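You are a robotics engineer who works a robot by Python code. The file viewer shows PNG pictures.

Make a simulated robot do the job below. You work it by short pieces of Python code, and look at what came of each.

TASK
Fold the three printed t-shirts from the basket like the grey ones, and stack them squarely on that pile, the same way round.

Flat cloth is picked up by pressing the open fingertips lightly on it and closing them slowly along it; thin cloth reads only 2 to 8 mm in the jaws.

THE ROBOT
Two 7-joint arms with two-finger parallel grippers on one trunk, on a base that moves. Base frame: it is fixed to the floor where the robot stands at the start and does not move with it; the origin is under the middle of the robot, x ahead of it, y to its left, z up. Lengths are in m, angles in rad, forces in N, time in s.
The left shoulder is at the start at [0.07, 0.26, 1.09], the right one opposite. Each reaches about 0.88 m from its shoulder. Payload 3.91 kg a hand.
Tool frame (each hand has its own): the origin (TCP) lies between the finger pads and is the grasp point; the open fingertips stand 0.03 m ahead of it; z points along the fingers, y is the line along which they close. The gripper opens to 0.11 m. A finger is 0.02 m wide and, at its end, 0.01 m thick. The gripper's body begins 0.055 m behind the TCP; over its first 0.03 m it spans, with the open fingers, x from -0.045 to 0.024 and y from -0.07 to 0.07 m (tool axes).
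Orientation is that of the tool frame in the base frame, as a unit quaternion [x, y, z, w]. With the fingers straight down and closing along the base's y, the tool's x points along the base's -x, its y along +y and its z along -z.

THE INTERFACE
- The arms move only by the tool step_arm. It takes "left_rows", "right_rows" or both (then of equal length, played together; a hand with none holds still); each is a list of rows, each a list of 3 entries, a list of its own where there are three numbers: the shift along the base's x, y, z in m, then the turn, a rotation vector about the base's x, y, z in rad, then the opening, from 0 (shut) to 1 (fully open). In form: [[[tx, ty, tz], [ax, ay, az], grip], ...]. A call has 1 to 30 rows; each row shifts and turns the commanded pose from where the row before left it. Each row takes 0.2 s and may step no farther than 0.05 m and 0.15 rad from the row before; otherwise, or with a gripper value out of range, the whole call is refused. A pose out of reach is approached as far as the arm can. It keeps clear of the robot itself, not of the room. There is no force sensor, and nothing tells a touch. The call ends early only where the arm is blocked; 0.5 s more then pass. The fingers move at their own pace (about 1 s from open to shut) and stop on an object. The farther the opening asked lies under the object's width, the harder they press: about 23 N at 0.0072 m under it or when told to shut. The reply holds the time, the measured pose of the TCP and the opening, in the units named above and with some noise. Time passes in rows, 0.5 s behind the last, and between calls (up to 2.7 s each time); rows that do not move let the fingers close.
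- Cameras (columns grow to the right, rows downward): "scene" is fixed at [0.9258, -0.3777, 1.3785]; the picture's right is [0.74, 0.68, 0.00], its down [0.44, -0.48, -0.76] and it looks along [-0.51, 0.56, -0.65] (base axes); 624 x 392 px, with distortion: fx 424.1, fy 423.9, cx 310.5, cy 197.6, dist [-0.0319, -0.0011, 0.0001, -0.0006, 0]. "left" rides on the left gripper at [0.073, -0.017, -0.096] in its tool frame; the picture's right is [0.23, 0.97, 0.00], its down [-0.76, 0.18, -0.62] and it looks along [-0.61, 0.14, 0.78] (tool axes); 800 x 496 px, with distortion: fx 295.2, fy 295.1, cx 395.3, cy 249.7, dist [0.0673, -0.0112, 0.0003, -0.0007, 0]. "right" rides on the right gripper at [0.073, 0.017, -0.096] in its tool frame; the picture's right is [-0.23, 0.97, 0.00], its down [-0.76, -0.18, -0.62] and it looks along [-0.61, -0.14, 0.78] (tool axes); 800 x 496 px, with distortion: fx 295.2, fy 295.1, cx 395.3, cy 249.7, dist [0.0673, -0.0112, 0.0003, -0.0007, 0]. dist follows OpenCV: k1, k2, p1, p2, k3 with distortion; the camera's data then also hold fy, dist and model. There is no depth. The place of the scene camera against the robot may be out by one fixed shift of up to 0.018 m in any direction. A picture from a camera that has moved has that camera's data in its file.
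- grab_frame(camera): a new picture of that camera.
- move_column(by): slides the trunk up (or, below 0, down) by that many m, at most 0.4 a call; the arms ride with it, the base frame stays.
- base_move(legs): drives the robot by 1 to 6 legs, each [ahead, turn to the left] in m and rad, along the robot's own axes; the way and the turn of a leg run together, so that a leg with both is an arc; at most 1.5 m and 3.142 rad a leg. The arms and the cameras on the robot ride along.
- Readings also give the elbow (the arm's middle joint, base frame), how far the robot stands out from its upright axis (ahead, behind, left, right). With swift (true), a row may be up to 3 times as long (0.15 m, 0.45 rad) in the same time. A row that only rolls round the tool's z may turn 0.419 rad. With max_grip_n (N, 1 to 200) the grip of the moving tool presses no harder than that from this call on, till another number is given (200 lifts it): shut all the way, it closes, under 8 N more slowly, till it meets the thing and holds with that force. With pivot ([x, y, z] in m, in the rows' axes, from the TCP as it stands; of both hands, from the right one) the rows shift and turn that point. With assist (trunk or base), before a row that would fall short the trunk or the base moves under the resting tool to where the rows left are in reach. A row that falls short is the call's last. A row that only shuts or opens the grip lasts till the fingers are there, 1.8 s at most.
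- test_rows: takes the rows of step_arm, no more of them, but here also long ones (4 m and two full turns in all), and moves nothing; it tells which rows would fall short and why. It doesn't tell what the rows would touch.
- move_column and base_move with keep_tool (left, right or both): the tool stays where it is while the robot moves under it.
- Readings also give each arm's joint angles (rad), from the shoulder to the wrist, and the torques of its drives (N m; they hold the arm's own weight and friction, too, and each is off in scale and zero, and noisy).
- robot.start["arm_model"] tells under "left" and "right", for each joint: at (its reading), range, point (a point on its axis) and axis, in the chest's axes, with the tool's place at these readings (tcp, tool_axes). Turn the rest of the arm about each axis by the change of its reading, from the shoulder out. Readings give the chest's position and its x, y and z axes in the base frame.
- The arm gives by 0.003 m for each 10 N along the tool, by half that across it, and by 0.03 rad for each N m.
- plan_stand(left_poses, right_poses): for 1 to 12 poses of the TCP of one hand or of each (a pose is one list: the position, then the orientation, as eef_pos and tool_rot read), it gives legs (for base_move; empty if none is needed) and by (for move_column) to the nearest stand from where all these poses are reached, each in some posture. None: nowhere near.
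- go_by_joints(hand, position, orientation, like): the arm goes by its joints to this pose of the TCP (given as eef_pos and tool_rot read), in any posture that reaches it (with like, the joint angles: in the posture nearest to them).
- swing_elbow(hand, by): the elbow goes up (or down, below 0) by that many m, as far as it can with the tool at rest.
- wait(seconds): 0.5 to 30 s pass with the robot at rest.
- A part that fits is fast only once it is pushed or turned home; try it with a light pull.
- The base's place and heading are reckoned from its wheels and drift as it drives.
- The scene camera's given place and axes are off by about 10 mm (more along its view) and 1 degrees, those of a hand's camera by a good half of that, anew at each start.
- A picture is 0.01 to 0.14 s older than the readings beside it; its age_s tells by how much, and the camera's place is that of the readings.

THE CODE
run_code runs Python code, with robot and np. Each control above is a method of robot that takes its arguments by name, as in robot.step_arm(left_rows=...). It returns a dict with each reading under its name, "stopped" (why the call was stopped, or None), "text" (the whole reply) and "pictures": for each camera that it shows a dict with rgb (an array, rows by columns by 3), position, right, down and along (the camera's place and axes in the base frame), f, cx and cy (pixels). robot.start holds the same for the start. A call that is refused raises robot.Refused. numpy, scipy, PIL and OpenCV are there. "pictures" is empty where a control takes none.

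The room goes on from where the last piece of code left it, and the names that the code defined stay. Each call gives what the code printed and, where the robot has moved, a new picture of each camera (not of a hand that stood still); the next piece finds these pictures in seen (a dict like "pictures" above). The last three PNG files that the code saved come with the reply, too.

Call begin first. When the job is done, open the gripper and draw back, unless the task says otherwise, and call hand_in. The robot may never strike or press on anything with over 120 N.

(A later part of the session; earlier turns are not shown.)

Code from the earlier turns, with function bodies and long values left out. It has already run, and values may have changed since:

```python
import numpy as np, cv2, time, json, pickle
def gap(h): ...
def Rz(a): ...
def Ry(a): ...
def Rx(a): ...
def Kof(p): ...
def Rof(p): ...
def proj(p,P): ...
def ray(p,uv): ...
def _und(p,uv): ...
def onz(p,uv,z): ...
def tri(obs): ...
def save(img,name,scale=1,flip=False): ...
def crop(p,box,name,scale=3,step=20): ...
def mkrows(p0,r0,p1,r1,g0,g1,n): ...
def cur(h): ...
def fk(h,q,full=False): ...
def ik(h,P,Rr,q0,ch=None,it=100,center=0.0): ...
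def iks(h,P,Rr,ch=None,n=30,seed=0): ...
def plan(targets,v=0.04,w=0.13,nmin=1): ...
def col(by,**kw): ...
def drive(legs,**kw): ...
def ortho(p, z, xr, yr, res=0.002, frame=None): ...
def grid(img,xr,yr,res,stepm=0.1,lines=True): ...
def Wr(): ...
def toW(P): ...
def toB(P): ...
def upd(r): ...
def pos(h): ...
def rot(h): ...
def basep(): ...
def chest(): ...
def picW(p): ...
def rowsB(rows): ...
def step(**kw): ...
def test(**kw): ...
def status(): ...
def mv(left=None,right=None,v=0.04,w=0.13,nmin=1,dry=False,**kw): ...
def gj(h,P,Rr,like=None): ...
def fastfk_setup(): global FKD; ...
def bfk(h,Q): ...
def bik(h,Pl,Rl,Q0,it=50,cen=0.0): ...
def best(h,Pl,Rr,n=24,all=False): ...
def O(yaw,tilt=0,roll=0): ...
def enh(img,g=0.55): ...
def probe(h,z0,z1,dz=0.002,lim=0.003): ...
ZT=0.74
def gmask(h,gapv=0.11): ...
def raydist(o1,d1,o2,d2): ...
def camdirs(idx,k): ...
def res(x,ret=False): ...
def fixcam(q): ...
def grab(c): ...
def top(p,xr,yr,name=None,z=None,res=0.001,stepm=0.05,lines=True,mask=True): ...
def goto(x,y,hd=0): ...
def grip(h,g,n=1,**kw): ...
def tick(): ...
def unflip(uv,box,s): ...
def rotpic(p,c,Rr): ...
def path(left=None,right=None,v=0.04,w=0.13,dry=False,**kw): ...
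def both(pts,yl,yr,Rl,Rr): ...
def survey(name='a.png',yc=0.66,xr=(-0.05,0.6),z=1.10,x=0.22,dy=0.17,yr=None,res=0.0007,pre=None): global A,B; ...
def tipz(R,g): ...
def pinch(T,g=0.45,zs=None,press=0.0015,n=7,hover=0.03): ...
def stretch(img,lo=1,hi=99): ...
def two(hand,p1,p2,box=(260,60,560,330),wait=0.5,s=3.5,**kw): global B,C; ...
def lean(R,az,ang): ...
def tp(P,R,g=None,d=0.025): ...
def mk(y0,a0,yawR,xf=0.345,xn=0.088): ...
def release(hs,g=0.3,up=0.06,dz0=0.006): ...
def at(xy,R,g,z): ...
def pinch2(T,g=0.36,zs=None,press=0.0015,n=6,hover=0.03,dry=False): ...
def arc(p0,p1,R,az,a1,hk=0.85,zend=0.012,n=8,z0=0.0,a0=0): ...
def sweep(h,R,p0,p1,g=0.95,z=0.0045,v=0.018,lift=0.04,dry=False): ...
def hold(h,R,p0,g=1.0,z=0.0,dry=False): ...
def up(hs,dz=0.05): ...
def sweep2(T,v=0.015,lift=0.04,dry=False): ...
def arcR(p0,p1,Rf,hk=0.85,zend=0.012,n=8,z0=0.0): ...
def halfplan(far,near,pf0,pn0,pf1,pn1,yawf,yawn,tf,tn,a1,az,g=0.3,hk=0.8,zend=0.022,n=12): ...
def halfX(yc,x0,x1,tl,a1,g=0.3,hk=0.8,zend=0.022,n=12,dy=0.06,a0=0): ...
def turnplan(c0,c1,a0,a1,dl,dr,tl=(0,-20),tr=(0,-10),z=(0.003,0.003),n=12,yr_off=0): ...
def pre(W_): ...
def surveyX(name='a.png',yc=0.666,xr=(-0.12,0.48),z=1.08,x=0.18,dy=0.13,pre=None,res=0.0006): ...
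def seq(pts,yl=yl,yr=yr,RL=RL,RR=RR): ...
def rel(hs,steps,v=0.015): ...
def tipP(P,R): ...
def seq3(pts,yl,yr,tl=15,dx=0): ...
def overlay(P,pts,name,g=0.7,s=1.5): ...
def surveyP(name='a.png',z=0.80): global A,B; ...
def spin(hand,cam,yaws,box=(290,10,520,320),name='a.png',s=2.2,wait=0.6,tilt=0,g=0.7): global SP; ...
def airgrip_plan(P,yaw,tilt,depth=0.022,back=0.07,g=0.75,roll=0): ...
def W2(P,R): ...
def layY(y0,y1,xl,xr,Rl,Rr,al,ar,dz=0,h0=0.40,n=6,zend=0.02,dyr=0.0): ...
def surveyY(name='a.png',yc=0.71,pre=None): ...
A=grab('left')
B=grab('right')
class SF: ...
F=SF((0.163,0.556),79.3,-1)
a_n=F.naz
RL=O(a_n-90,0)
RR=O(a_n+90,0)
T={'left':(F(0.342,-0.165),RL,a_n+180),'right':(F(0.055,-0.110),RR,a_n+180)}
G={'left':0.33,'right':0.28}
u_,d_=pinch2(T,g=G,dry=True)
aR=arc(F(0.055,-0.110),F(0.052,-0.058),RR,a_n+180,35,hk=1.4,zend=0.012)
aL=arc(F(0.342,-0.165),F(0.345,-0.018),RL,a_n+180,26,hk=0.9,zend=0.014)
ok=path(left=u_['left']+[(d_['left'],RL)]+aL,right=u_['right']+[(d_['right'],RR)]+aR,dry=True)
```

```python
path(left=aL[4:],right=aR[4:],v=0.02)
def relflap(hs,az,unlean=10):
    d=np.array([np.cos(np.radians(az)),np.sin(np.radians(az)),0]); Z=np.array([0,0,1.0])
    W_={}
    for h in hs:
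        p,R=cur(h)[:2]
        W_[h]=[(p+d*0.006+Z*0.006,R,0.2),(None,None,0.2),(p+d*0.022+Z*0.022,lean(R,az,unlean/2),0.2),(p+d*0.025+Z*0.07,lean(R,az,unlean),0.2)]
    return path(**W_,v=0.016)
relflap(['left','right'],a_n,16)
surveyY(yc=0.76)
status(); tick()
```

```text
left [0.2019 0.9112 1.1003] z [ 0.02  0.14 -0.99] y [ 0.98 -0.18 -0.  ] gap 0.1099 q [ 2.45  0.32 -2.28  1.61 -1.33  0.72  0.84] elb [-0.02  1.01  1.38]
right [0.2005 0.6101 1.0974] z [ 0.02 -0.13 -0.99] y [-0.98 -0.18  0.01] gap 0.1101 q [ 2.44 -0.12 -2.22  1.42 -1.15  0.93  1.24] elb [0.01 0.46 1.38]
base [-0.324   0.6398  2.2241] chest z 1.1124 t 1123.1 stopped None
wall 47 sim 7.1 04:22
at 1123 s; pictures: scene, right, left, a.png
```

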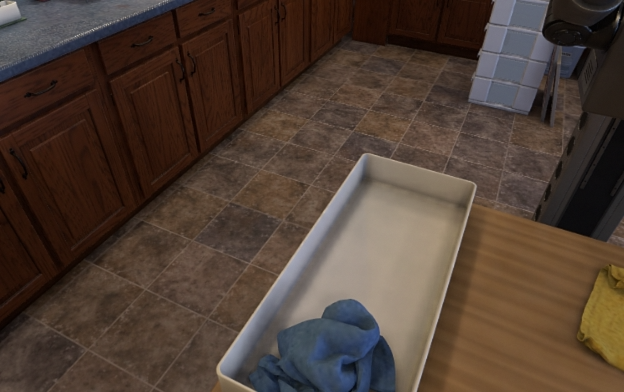

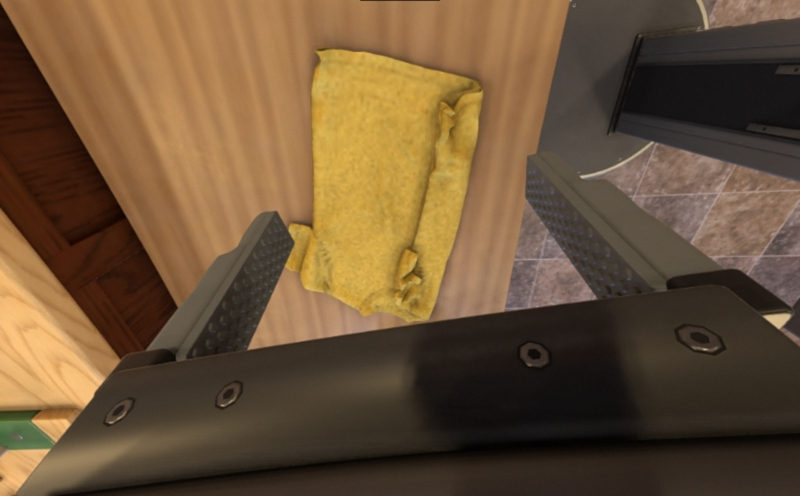

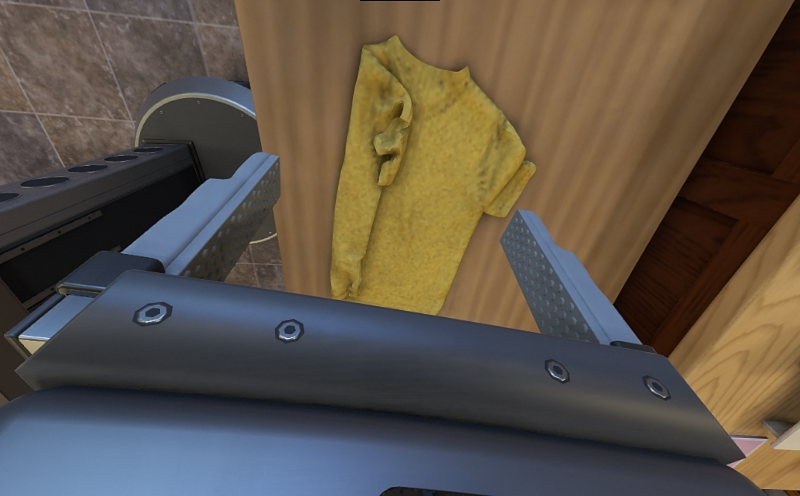

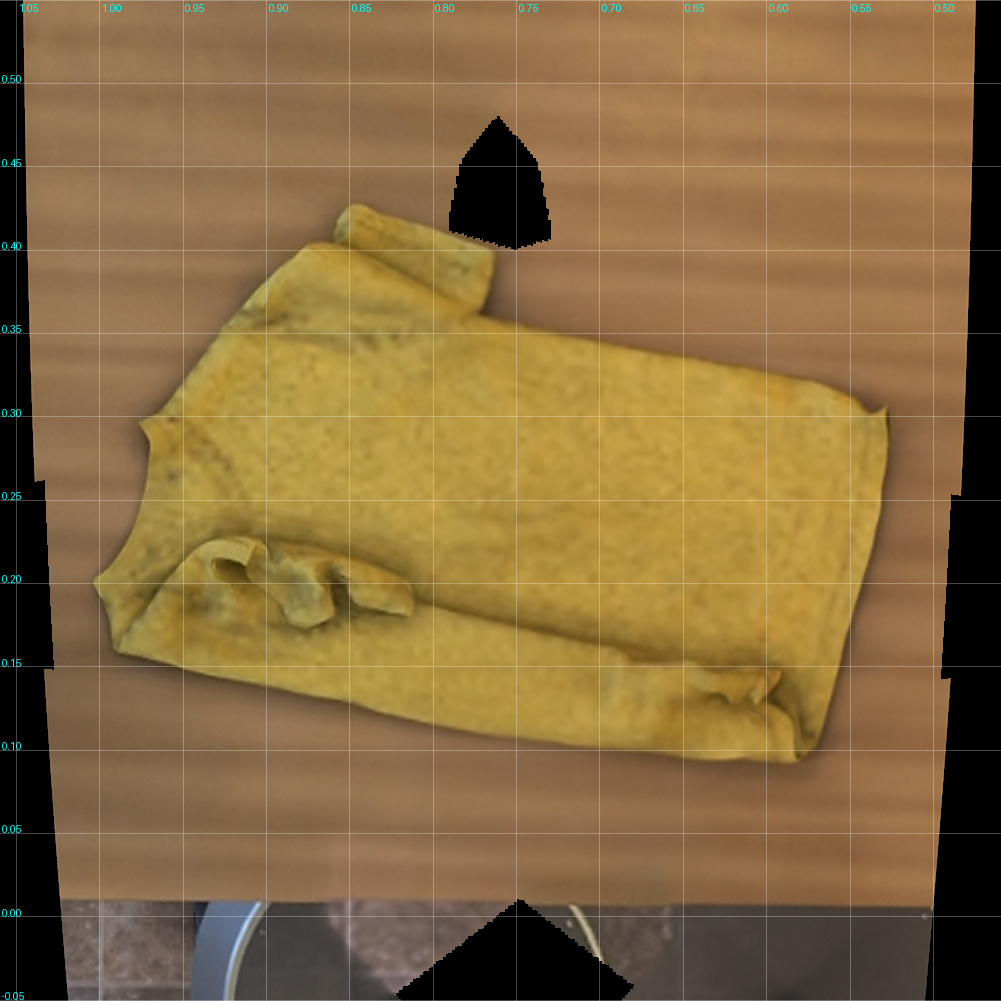

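```python
hold('right',O(79,35),F(0.245,-0.04),g=0.6,z=0.002)
sweep('left',O(-100,0),F(0.335,-0.068),F(0.328,0.065),g=0.0,z=0.012,v=0.012)
up(['right'])
path(left=[([0.2,0.88,0.95],O(-100,0),1.0)],right=[([0.13,0.585,0.85],O(95,10),1.0)],v=0.048,w=0.145)
A=grab('left');B=grab('right'); save(enh(A['rgb'],1.0)[0:320,180:620],'a.png',2.3,True); save(enh(B['rgb'],1.0)[20:340,180:620],'b.png',2.3,True)
status(); tick()
```

```text
left [0.2019 0.8797 0.949 ] z [-0.01  0.   -1.  ] y [ 0.98 -0.17 -0.01] gap 0.1096 q [ 2.07  0.46 -2.06  1.77 -1.23  0.39  1.05] elb [0.05 1.06 1.27]
right [0.1287 0.5851 0.8474] z [-0.02  0.18 -0.98] y [-1.   -0.09  0.  ] gap 0.11 q [ 1.91  0.24 -2.1   2.   -0.86  0.1   1.67] elb [0.11 0.33 1.22]
base [-0.3239  0.6397  2.2241] chest z 1.1148 t 1134.7 stopped None
wall 53 sim 11.6 04:23
at 1135 s; pictures: scene, right, left, a.png, b.png
```

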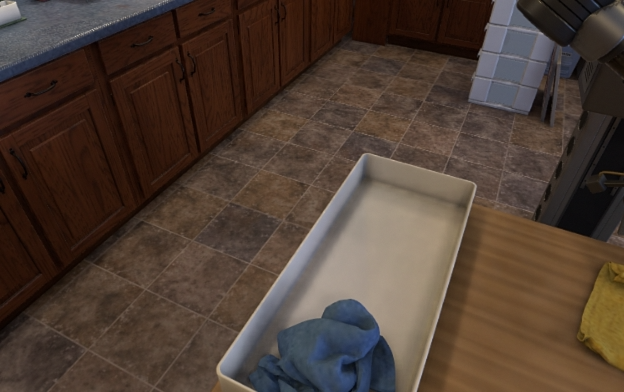

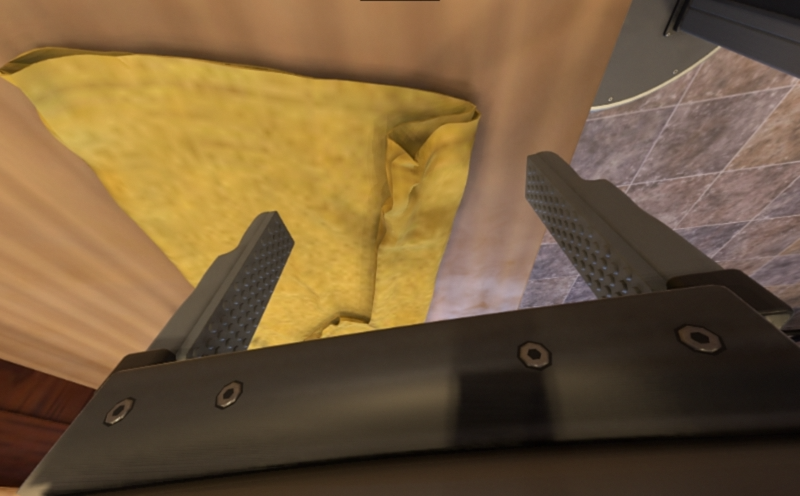

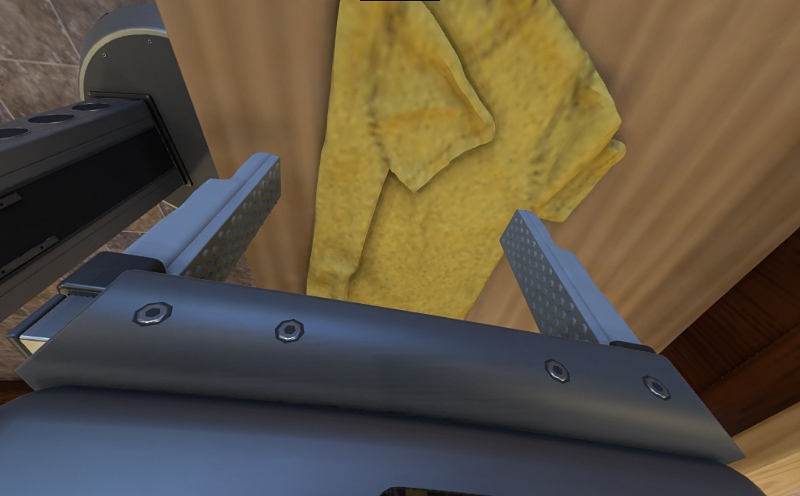

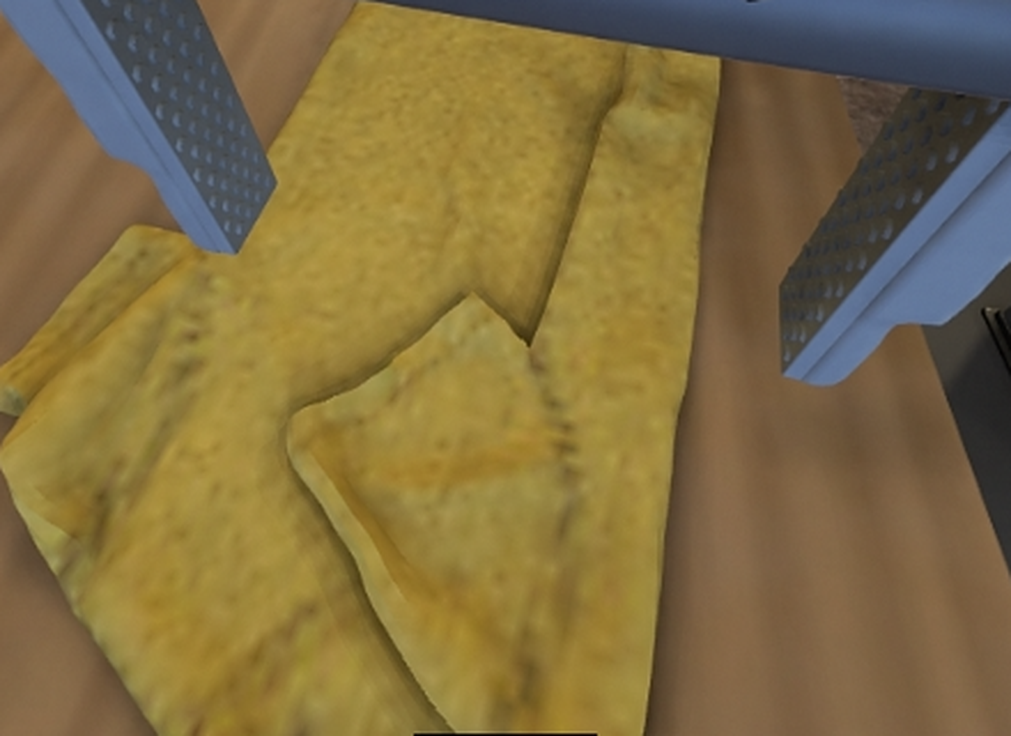

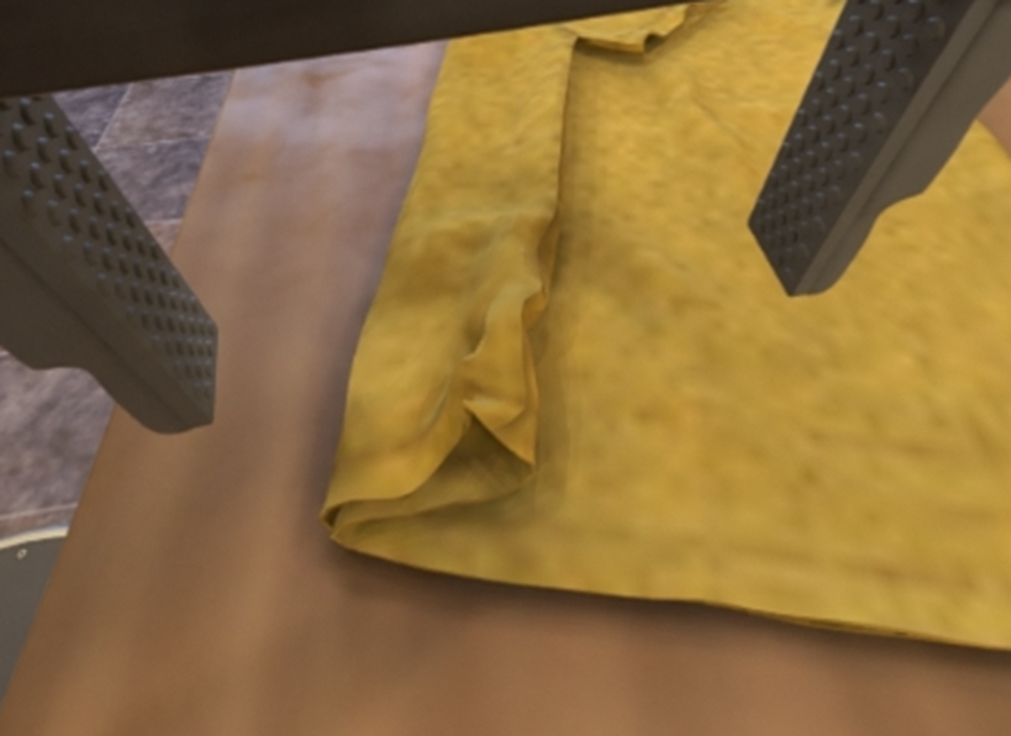

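```python
hold('left',O(-100,35),F(0.075,0.06),g=0.5,z=0.0)
ok=sweep('right',O(80,25),F(0.045,-0.048),F(0.035,-0.076),g=0.0,z=0.004,v=0.008,dry=True)
if ok: sweep('right',O(80,25),F(0.045,-0.048),F(0.035,-0.076),g=0.0,z=0.004,v=0.008)
up(['left'])
surveyY(yc=0.76)
RL=O(a_n-90,0);RR=O(a_n+90,0)
T={'left':(F(0.35,0.135),RL,a_n),'right':(F(0.045,0.110),RR,a_n)}
G={'left':0.30,'right':0.28}
u_,d_=pinch2(T,g=G,dry=True)
aL=arc(F(0.35,0.135),F(0.352,0.045),RL,a_n,40,hk=1.0,zend=0.016); aR=arc(F(0.045,0.110),F(0.043,0.072),RR,a_n,40,hk=1.4,zend=0.012)
ok=path(left=u_['left']+[(d_['left'],RL)]+aL,right=u_['right']+[(d_['right'],RR)]+aR,dry=True)
status(); tick()
```

```text
13 rows; every row is in reach
20 rows; left hand would fall short: row 11 (row 11: joint 3 at its end (1 is at the shoulder); short by 0.012 m and 0.0 rad; another posture of the arm reaches the last pose; with assist the robot looks for a place from which the rows are in reach)
left [0.201  0.9104 1.0997] z [ 0.02  0.14 -0.99] y [ 0.98 -0.18 -0.  ] gap 0.1099 q [ 2.45  0.32 -2.29  1.63 -1.31  0.71  0.86] elb [-0.02  1.01  1.38]
right [0.1989 0.6094 1.0969] z [ 0.03 -0.14 -0.99] y [-0.98 -0.18 -0.  ] gap 0.1095 q [ 2.42 -0.11 -2.18  1.43 -1.19  0.89  1.24] elb [0.02 0.46 1.38]
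base [-0.3239  0.6397  2.2241] chest z 1.1168 t 1144.9 stopped None
wall 59 sim 10.2 04:24
at 1145 s; pictures: scene, right, left, a.png
```

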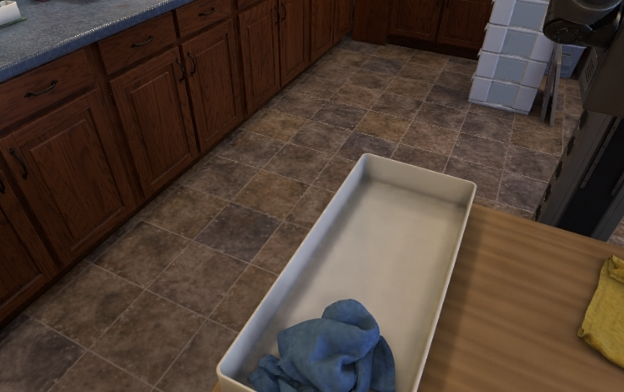

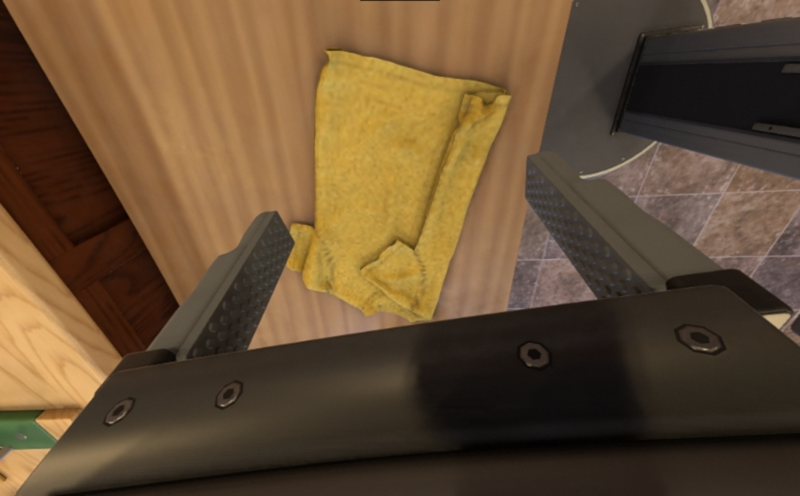

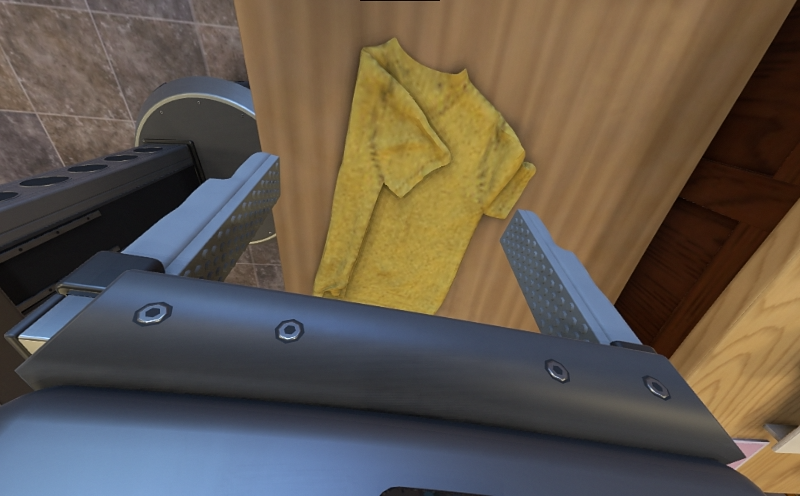

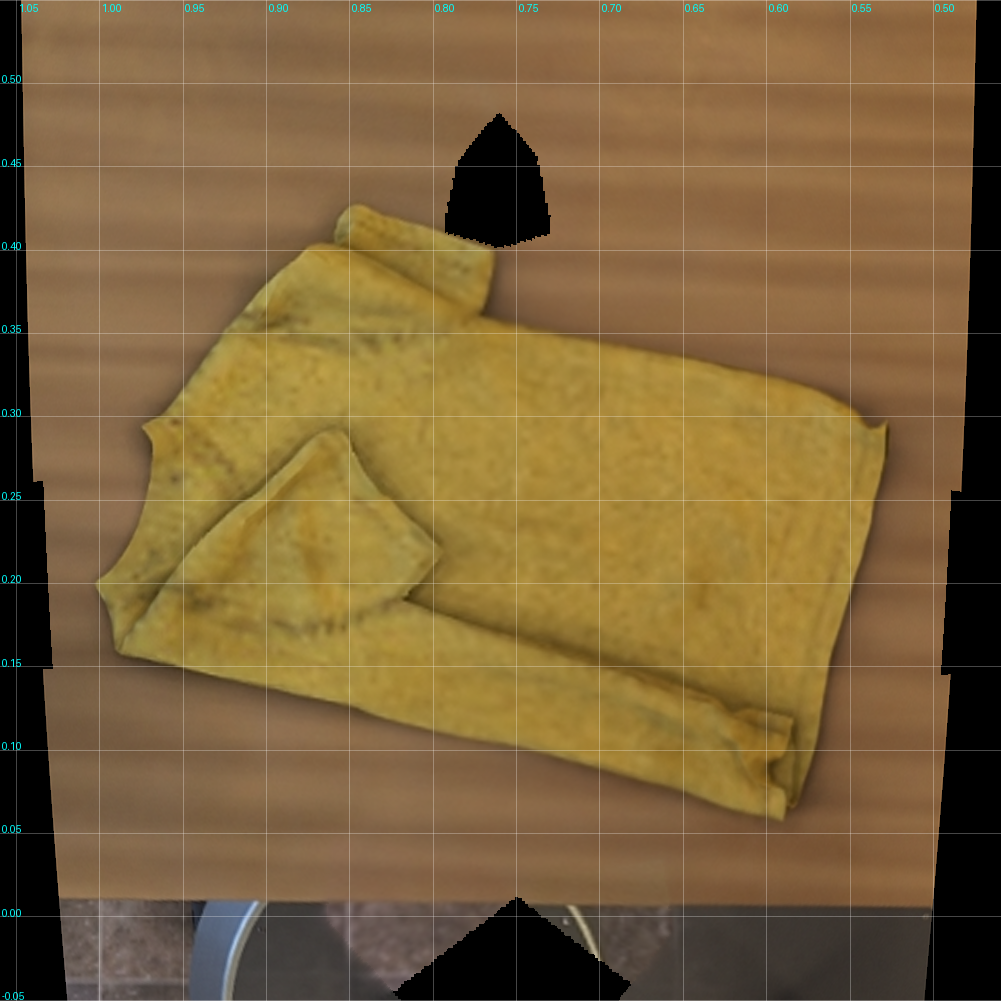

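```python
F=SF((0.144,0.563),75.9,-1); a_n=F.naz
for tl,ln in [(0,0),(-12,0),(12,0),(0,3)]:
    RL=lean(O(a_n-90,tl),a_n,ln);RR=O(a_n+90,0)
    T={'left':(F(0.354,0.132),RL,a_n),'right':(F(0.042,0.121),RR,a_n)}
    u_,d_=pinch2(T,g=G,dry=True)
    aL=arc(F(0.354,0.132),F(0.356,0.046),RL,a_n,40,hk=1.0,zend=0.016); aR=arc(F(0.042,0.121),F(0.040,0.060),RR,a_n,40,hk=1.1,zend=0.012)
    ok=path(left=u_['left']+[(d_['left'],RL)]+aL,right=u_['right']+[(d_['right'],RR)]+aR,dry=True)
    if ok: print('use',tl,ln); break
```

```text
20 rows; every row is in reach
use 0 0
at 1145 s; pictures: scene
```

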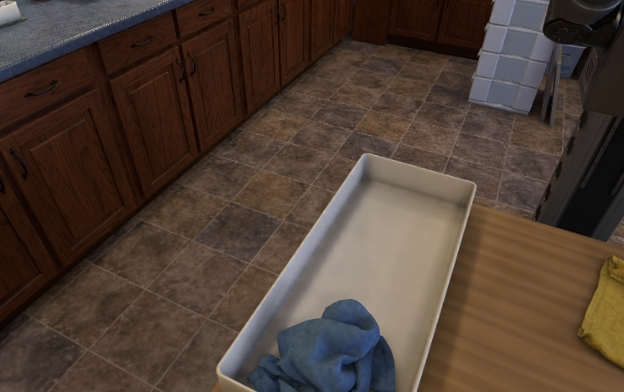

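```python
if pinch2(T,g=G,hover=0.03):
    path(left=aL[:4],right=aR[:4],v=0.02)
status(); tick()
```

```text
['left hand out of reach, approached as far as the arm can: row 1 (row 1: joint 3 at its end (1 is at the shoulder); short by 0.006 m and 0.0 rad)']
  off left [ 0.0011 -0.0012  0.0143] 0.007
{'left': array([ 0.0011, -0.0012,  0.0143]), 'right': array([ 0.0009, -0.0008,  0.0041])}
gap {'left': 0.0041, 'right': 0.0048}
left [0.307  0.8888 0.8211] z [ 0.33 -0.08 -0.94] y [ 0.91 -0.23  0.34] gap 0.0036 q [ 1.73  0.51 -2.04  1.55 -0.93 -0.1   0.76] elb [0.07 1.07 1.16]
right [0.2325 0.5817 0.8148] z [ 0.34 -0.08 -0.94] y [-0.91  0.22 -0.34] gap 0.0044 q [ 1.8   0.04 -2.13  1.71 -1.12 -0.18  1.92] elb [0.13 0.4  1.19]
base [-0.3239  0.6397  2.2241] chest z 1.1165 t 1153.2 stopped None
wall 67 sim 8.3 04:25
at 1153 s; pictures: scene, right, left
```

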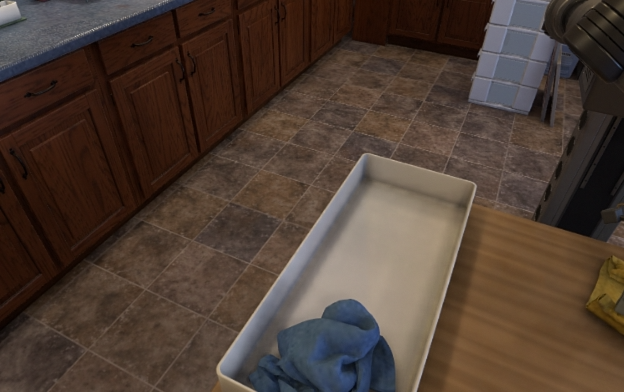

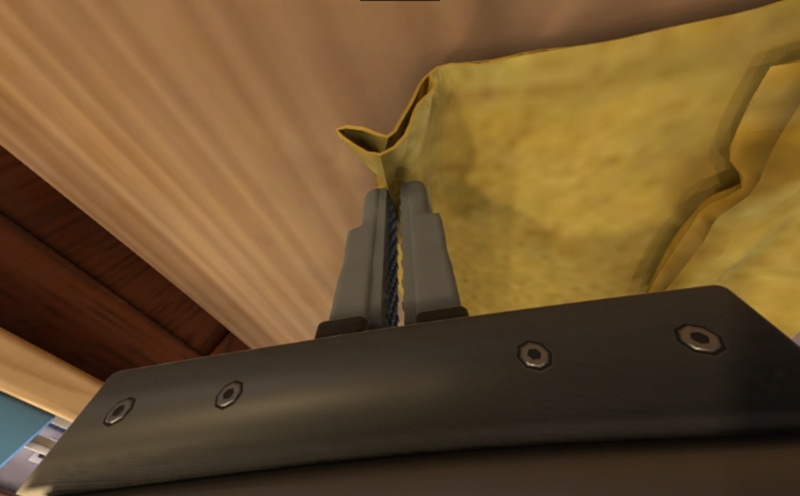

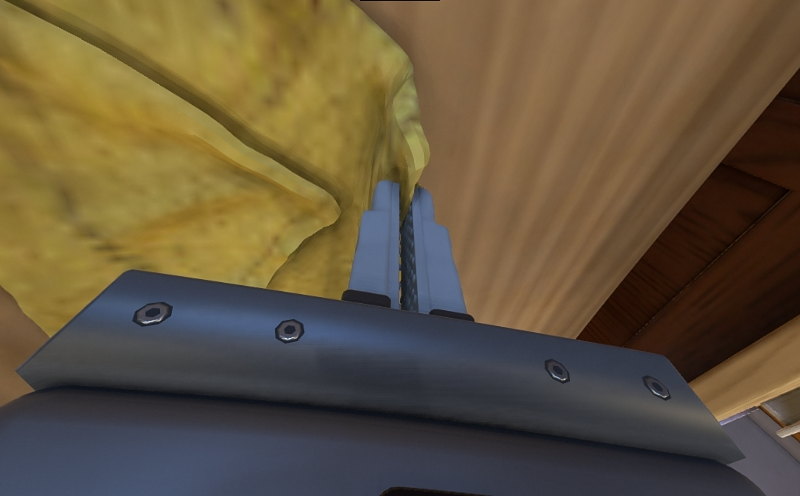

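```python
path(left=aL[4:],right=aR[4:],v=0.02)
relflap(['left','right'],a_n+180,16)
surveyY(yc=0.76)
status(); tick()
```

```text
left [0.1993 0.9112 1.0986] z [ 0.02  0.13 -0.99] y [ 0.98 -0.18 -0.  ] gap 0.1099 q [ 2.44  0.33 -2.27  1.64 -1.32  0.7   0.87] elb [-0.02  1.01  1.38]
right [0.2011 0.61   1.1033] z [ 0.02 -0.13 -0.99] y [-0.98 -0.17 -0.  ] gap 0.1095 q [ 2.4  -0.1  -2.15  1.39 -1.27  0.88  1.19] elb [0.02 0.46 1.38]
base [-0.3239  0.6397  2.2241] chest z 1.1176 t 1160.1 stopped None
wall 40 sim 6.9 04:26
at 1160 s; pictures: scene, right, left, a.png
```

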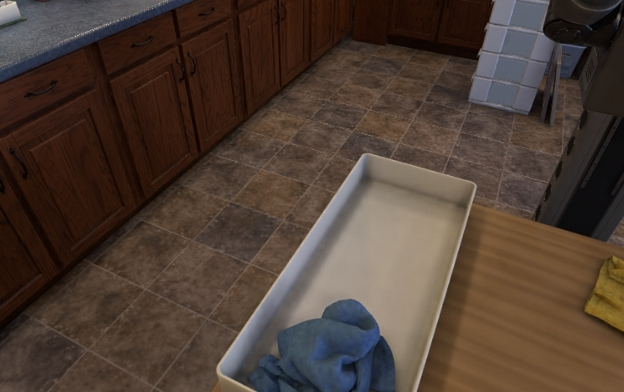

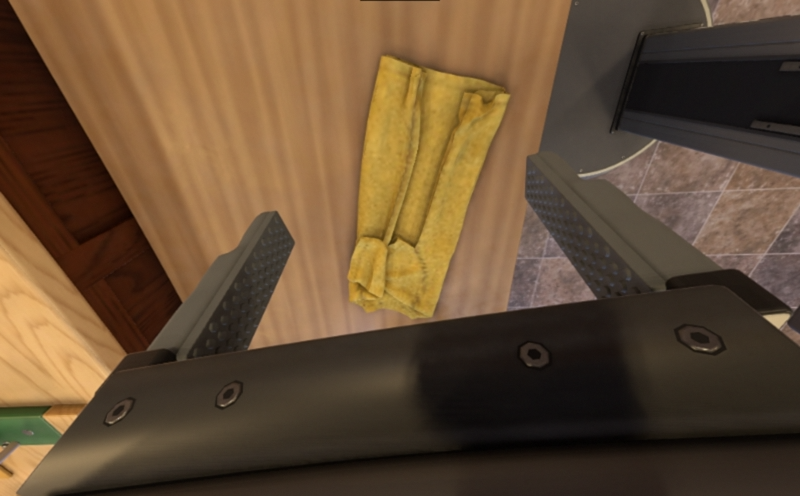

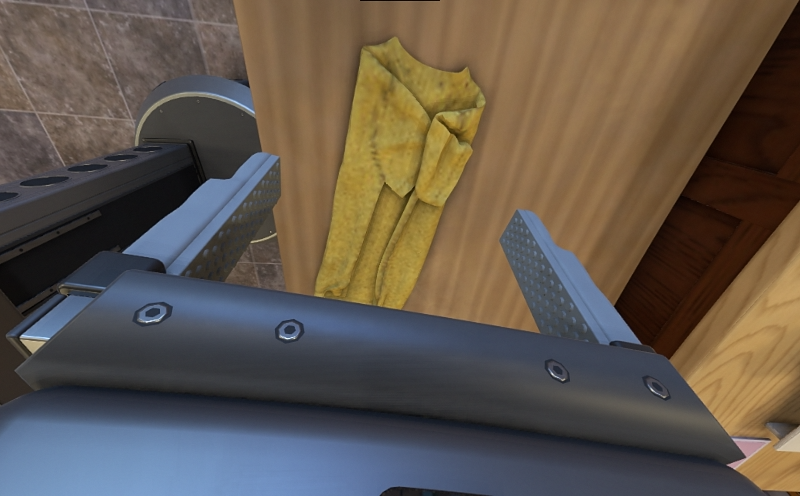

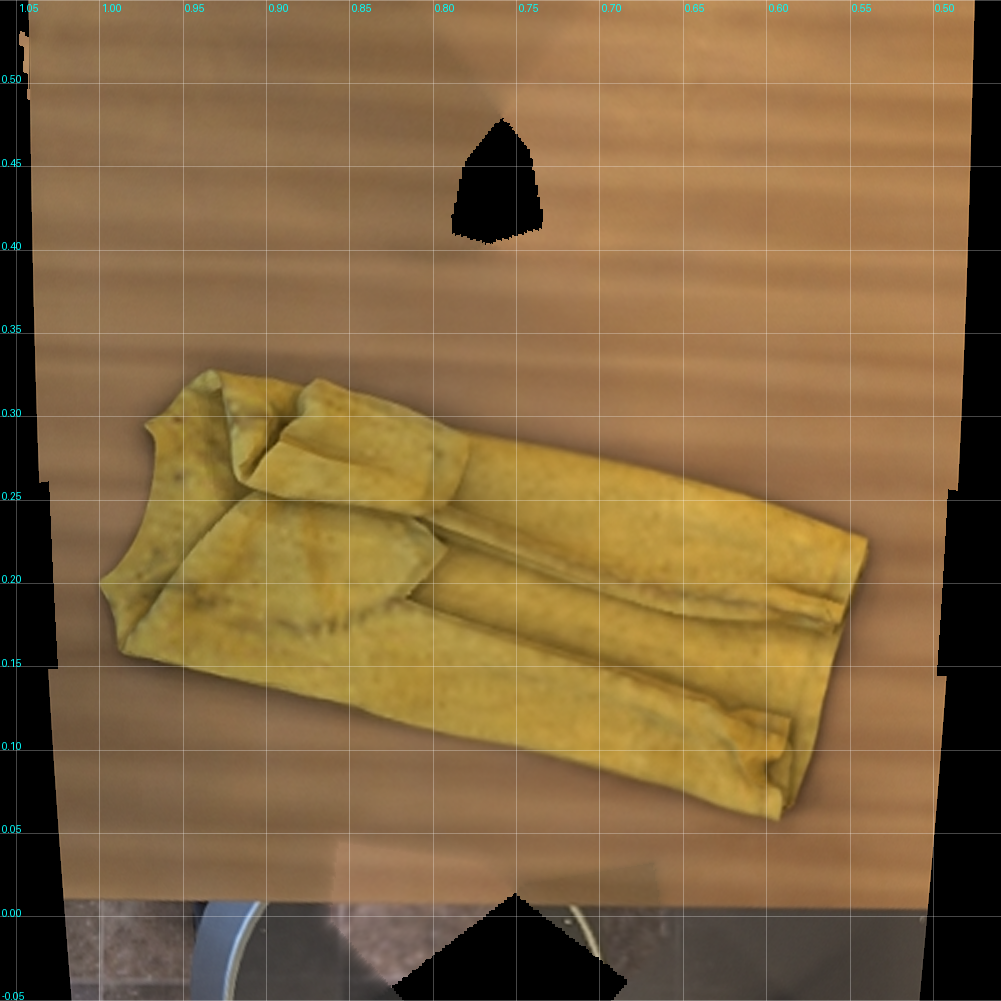

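```python
hold('right',O(76,35),F(0.21,0.03),g=0.7,z=0.002)
Rl=O(-104,0)
Wp=[(at(F(0.32,0.115),Rl,0,ZT+0.07),Rl,0.0),(at(F(0.32,0.115),Rl,0,ZT+0.015),Rl,0.0),(at(F(0.32,0.05),Rl,0,ZT+0.016),Rl,0.0),(at(F(0.318,-0.06),Rl,0,ZT+0.016),Rl,0.0),(at(F(0.318,-0.06),Rl,0,ZT+0.06),Rl,0.0)]
if path(left=Wp,dry=True): path(left=Wp,v=[0.048,0.02,0.012,0.012,0.025])
up(['right'])
surveyY(yc=0.76)
status(); tick()
```

```text
17 rows; every row is in reach
left [0.1986 0.9112 1.1001] z [ 0.02  0.14 -0.99] y [ 0.98 -0.18 -0.  ] gap 0.1096 q [ 2.46  0.32 -2.27  1.64 -1.32  0.71  0.86] elb [-0.02  1.01  1.38]
right [0.2016 0.6087 1.1039] z [ 0.03 -0.13 -0.99] y [-0.98 -0.17 -0.  ] gap 0.1095 q [ 2.43 -0.11 -2.19  1.4  -1.21  0.92  1.2 ] elb [0.01 0.46 1.38]
base [-0.3239  0.6397  2.2241] chest z 1.1109 t 1172.5 stopped None
wall 58 sim 12.4 04:27
at 1172 s; pictures: scene, a.png
```

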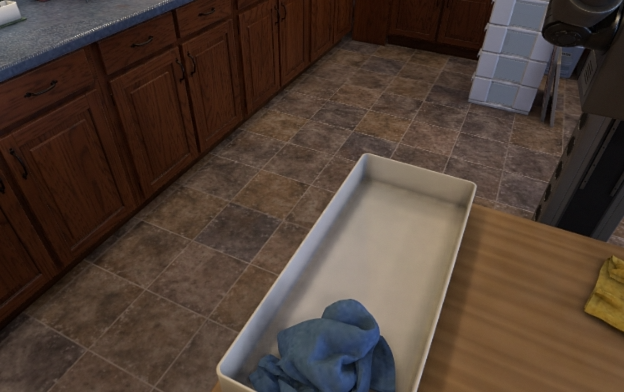

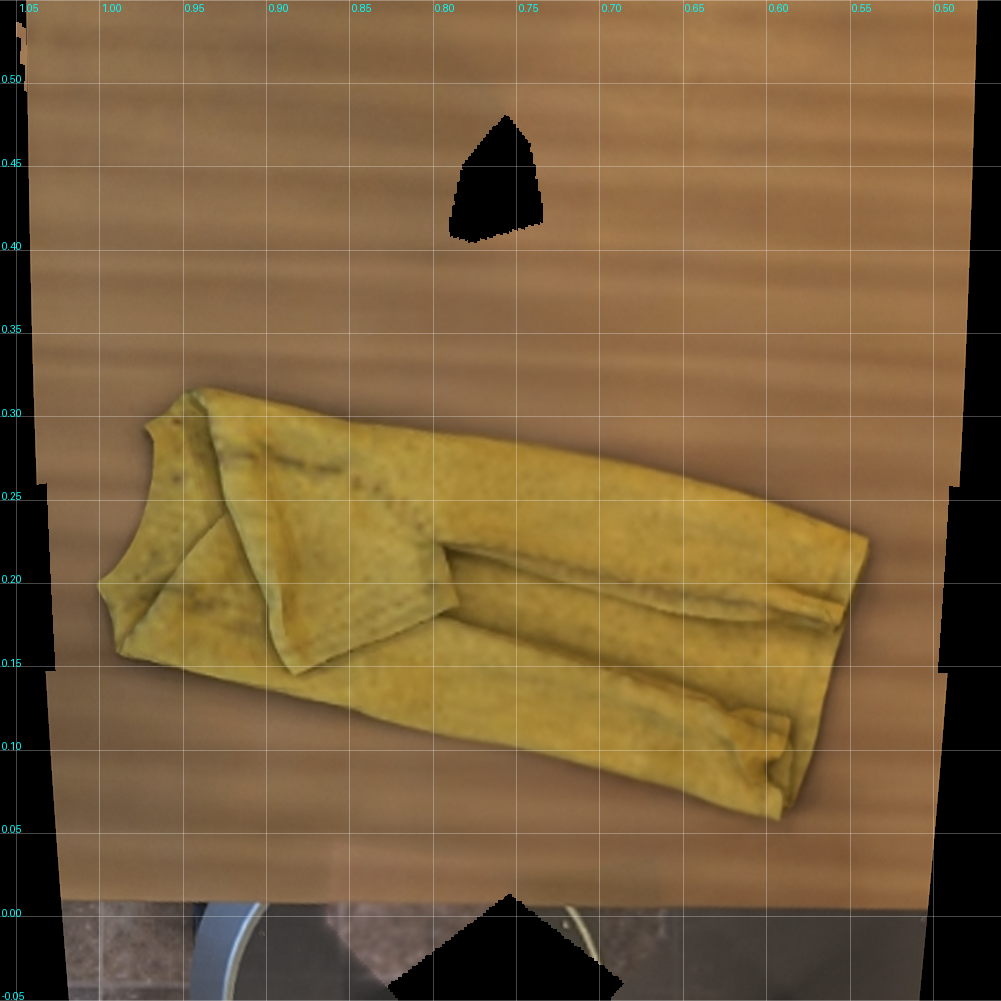

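```python
def turnplan2(H0,H1,a0,a1,uh=0.035,uc=0.355,th=(0,-20),tc=(0,-10),z=(0.003,0.004),n=12,hem='right',um=0.2):
    out={'left':[],'right':[]}; colh='left' if hem=='right' else 'right'
    U=lambda a:np.array([np.cos(np.radians(a)),np.sin(np.radians(a))])
    c0=np.array(H0)+U(a0)*um; c1=np.array(H1)+U(a1)*um
    for i in range(n+1):
        s=i/n; a=a0+(a1-a0)*s; c=c0+(c1-c0)*s; u=U(a)
        Rh=O(a,th[0]+(th[1]-th[0])*s); Rc=O(a,tc[0]+(tc[1]-tc[0])*s)
        out[hem].append((at(c+u*(uh-um),Rh,1.0,ZT+z[0]),Rh,1.0)); out[colh].append((at(c+u*(uc-um),Rc,1.0,ZT+z[1]),Rc,1.0))
    return out['left'],out['right']
L,R=turnplan2(F(0,-0.002),(0.398,0.64),75.9,180)
pl_=[([0.22,0.92,1.0],O(-190,0),1.0)]; 
path(left=pl_+pre(L)+L,right=pre(R)[:1]+pre(R)+R,v=0.048,w=0.145,dry=True)
```

```text
50 rows; every row is in reach
at 1172 s; pictures: scene
```

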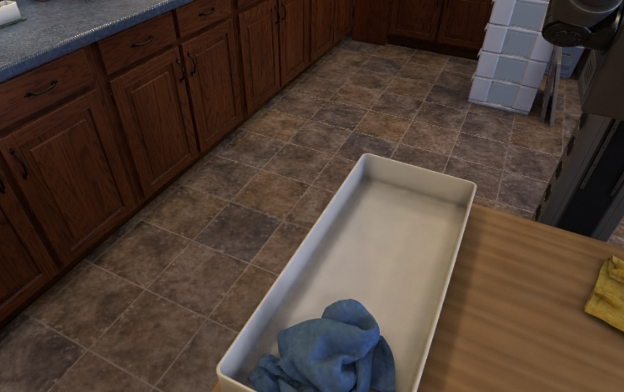

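```python
path(left=pl_,v=0.048,w=0.145)
ok=path(left=pre(L),right=pre(R),v=[0.048,0.025],w=0.145)
if ok:
    path(left=L[:1],right=R[:1],v=0.007)
    print(pos('left')-L[0][0],pos('right')-R[0][0])
    ok=path(left=L[1:],right=R[1:],v=0.018)
    up(['left','right'],0.06)
    surveyX(yc=0.64,dy=0.15,pre=[([0.1,0.78,0.95],O(-140,-8),1.0),([0.28,0.5,0.95],O(140,-10),1.0)])
status(); tick()
```

```text
[ 0.0016 -0.0012  0.0004] [-0.0001 -0.0005  0.0044]
left [0.1806 0.7914 1.0775] z [ 0.02  0.14 -0.99] y [ 0.98 -0.18 -0.  ] gap 0.1097 q [ 2.43  0.13 -2.15  1.66 -1.23  0.75  1.16] elb [-0.    0.93  1.38]
right [0.1796 0.4892 1.084 ] z [ 0.02 -0.13 -0.99] y [-0.98 -0.18  0.  ] gap 0.1095 q [ 2.46  0.21 -2.16  1.74 -1.25  0.75  1.2 ] elb [0.   0.33 1.38]
base [-0.3239  0.6397  2.2241] chest z 1.1041 t 1190.2 stopped None
wall 81 sim 17.7 04:28
at 1190 s; pictures: scene, right, left, a.png
```

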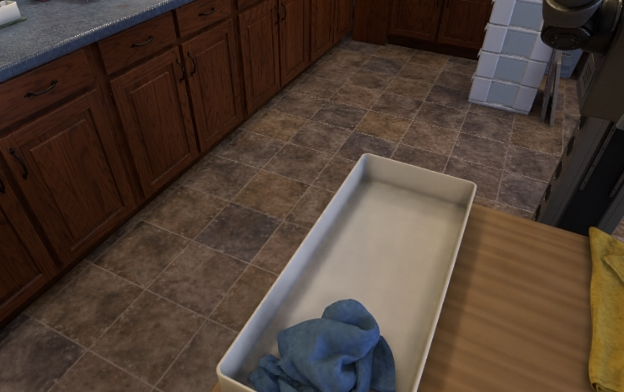

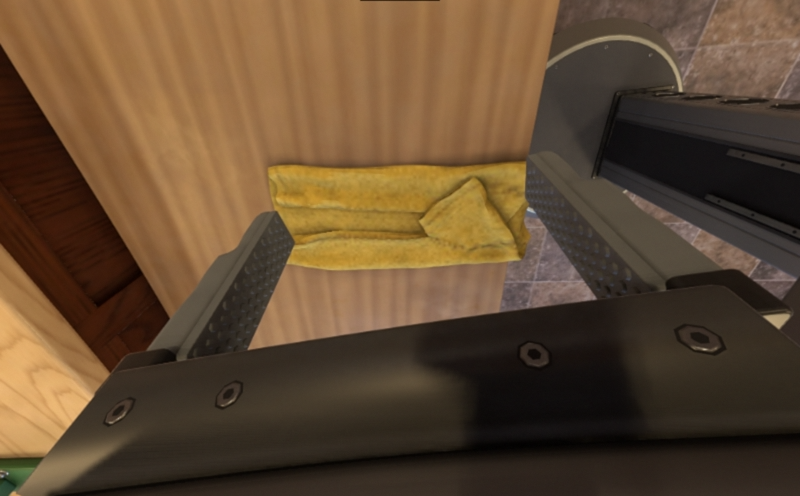

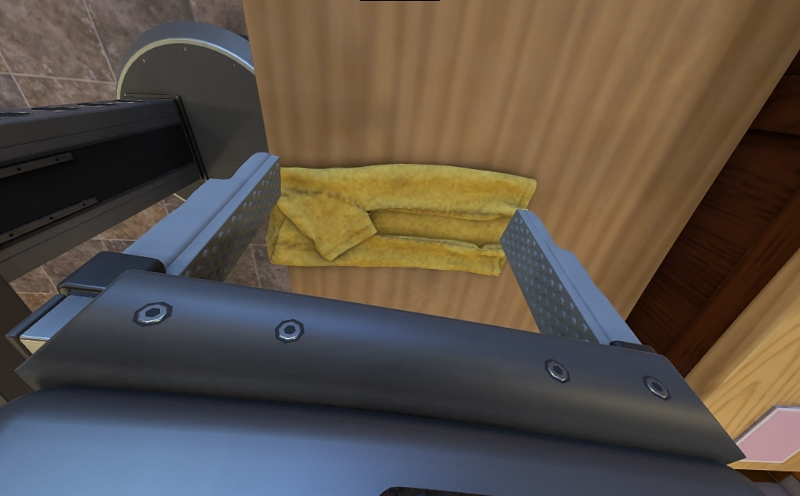

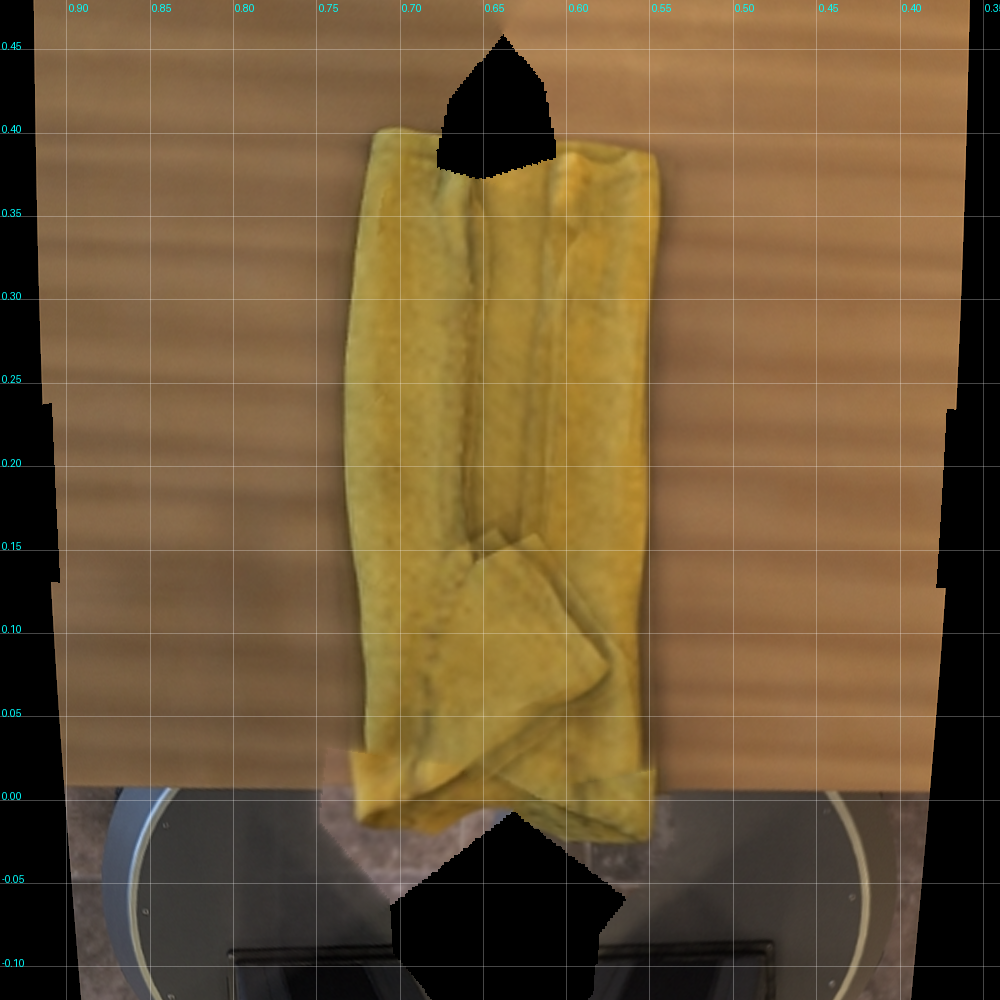

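```python
RL=O(-90,20);RR=O(90,20)
def seqH(pts,yl,yr,dxl=0,dxr=0):
    return dict(left=[(at((x+dxl,yl),lean(RL,0,a),0,z),lean(RL,0,a)) for x,z,a in pts],right=[(at((x+dxr,yr),lean(RR,0,a),0,z),lean(RR,0,a)) for x,z,a in pts])
T={'left':((0.351,0.689),RL,0),'right':((0.339,0.574),RR,0)}
u_,d_=pinch2(T,g=0.36,dry=True)
S1=seqH([(0.335,ZT+0.035,4),(0.303,ZT+0.08,12),(0.24,ZT+0.12,25)],0.693,0.578,0.003,-0.003)
ok=path(left=u_['left']+[(d_['left'],RL)]+S1['left'],right=u_['right']+[(d_['right'],RR)]+S1['right'],dry=True)
if ok and pinch2(T,g=0.36,press=0.0005):
    path(**S1,v=0.025)
    drive([[-0.125,0]])
    S2=seqH([(0.068,ZT+0.085,38),(0.040,ZT+0.045,43),(0.031,ZT+0.022,45)],0.696,0.581)
    path(**S2,dry=True)
status(); tick()
```

```text
18 rows; every row is in reach
{'left': array([ 0.0006, -0.0007,  0.0039]), 'right': array([ 0.    , -0.0009,  0.0044])}
gap {'left': 0.005, 'right': 0.0062}
5 rows; every row is in reach
left [0.1076 0.6976 0.8922] z [ 0.4  -0.34 -0.85] y [ 0.91 -0.    0.42] gap 0.0046 q [ 1.88  0.32 -2.01  1.91 -0.78 -0.24  1.43] elb [-0.03  1.    1.21]
right [0.0998 0.5614 0.8964] z [ 0.4   0.35 -0.85] y [-0.9  -0.   -0.43] gap 0.0033 q [ 1.93  0.42 -2.07  2.03 -0.76 -0.28  1.48] elb [-0.03  0.26  1.23]
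base [-0.4493  0.6369  1.9376] chest z 1.1131 t 1199.6 stopped None
wall 61 sim 9.4 04:29
at 1200 s; pictures: scene, right, left
```

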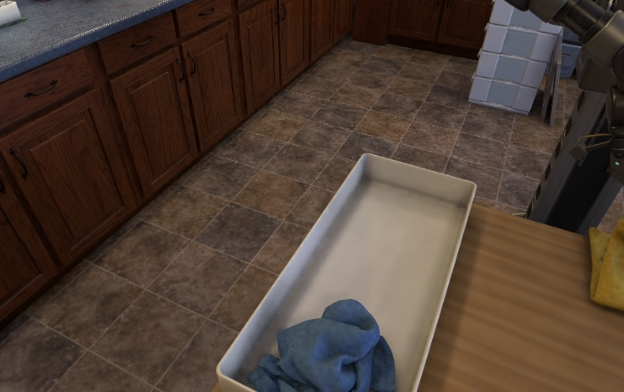

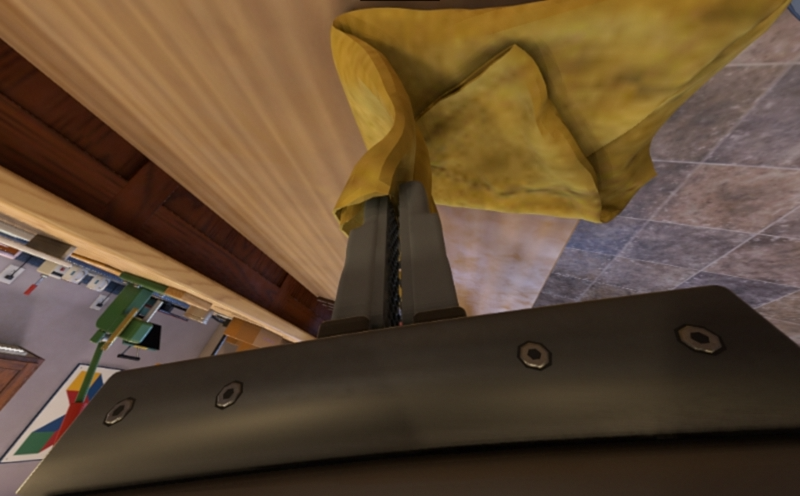

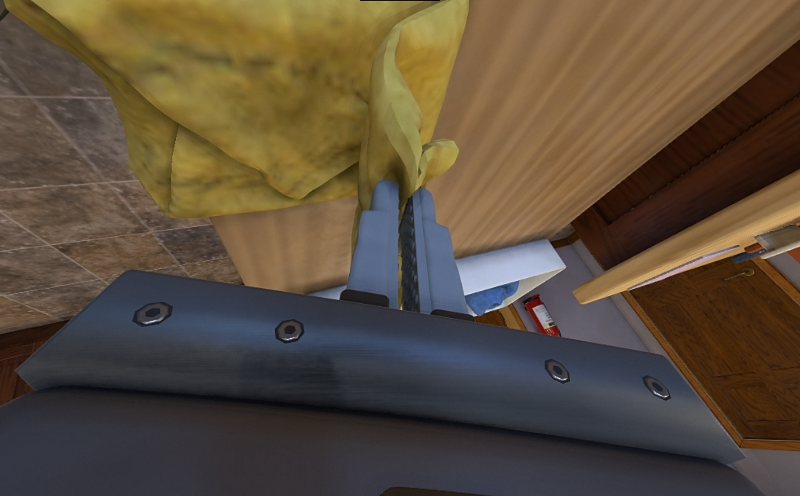

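```python
path(**S2,v=0.02)
rel(['left','right'],[((-0.004,0,0.008),0.2),((-0.004,0,0.008),0.2),((-0.025,0,0.02),0.2),((-0.025,0,0.06),0.2)])
surveyX(yc=0.64,x=0.08,z=1.02,xr=(-0.15,0.45),dy=0.15)
status(); tick()
```

```text
left [0.0798 0.7909 1.0199] z [ 0.02  0.13 -0.99] y [ 0.98 -0.17 -0.  ] gap 0.1099 q [ 2.25  0.15 -2.11  1.65 -1.25  0.59  1.17] elb [-0.08  0.94  1.33]
right [0.0809 0.4916 1.0196] z [ 0.02 -0.14 -0.99] y [-0.99 -0.17  0.  ] gap 0.11 q [ 2.26  0.21 -2.13  1.72 -1.25  0.58  1.24] elb [-0.07  0.34  1.34]
base [-0.4492  0.6369  1.9376] chest z 1.1137 t 1207.4 stopped None
wall 47 sim 7.8 04:30
at 1207 s; pictures: scene, right, left, a.png
```

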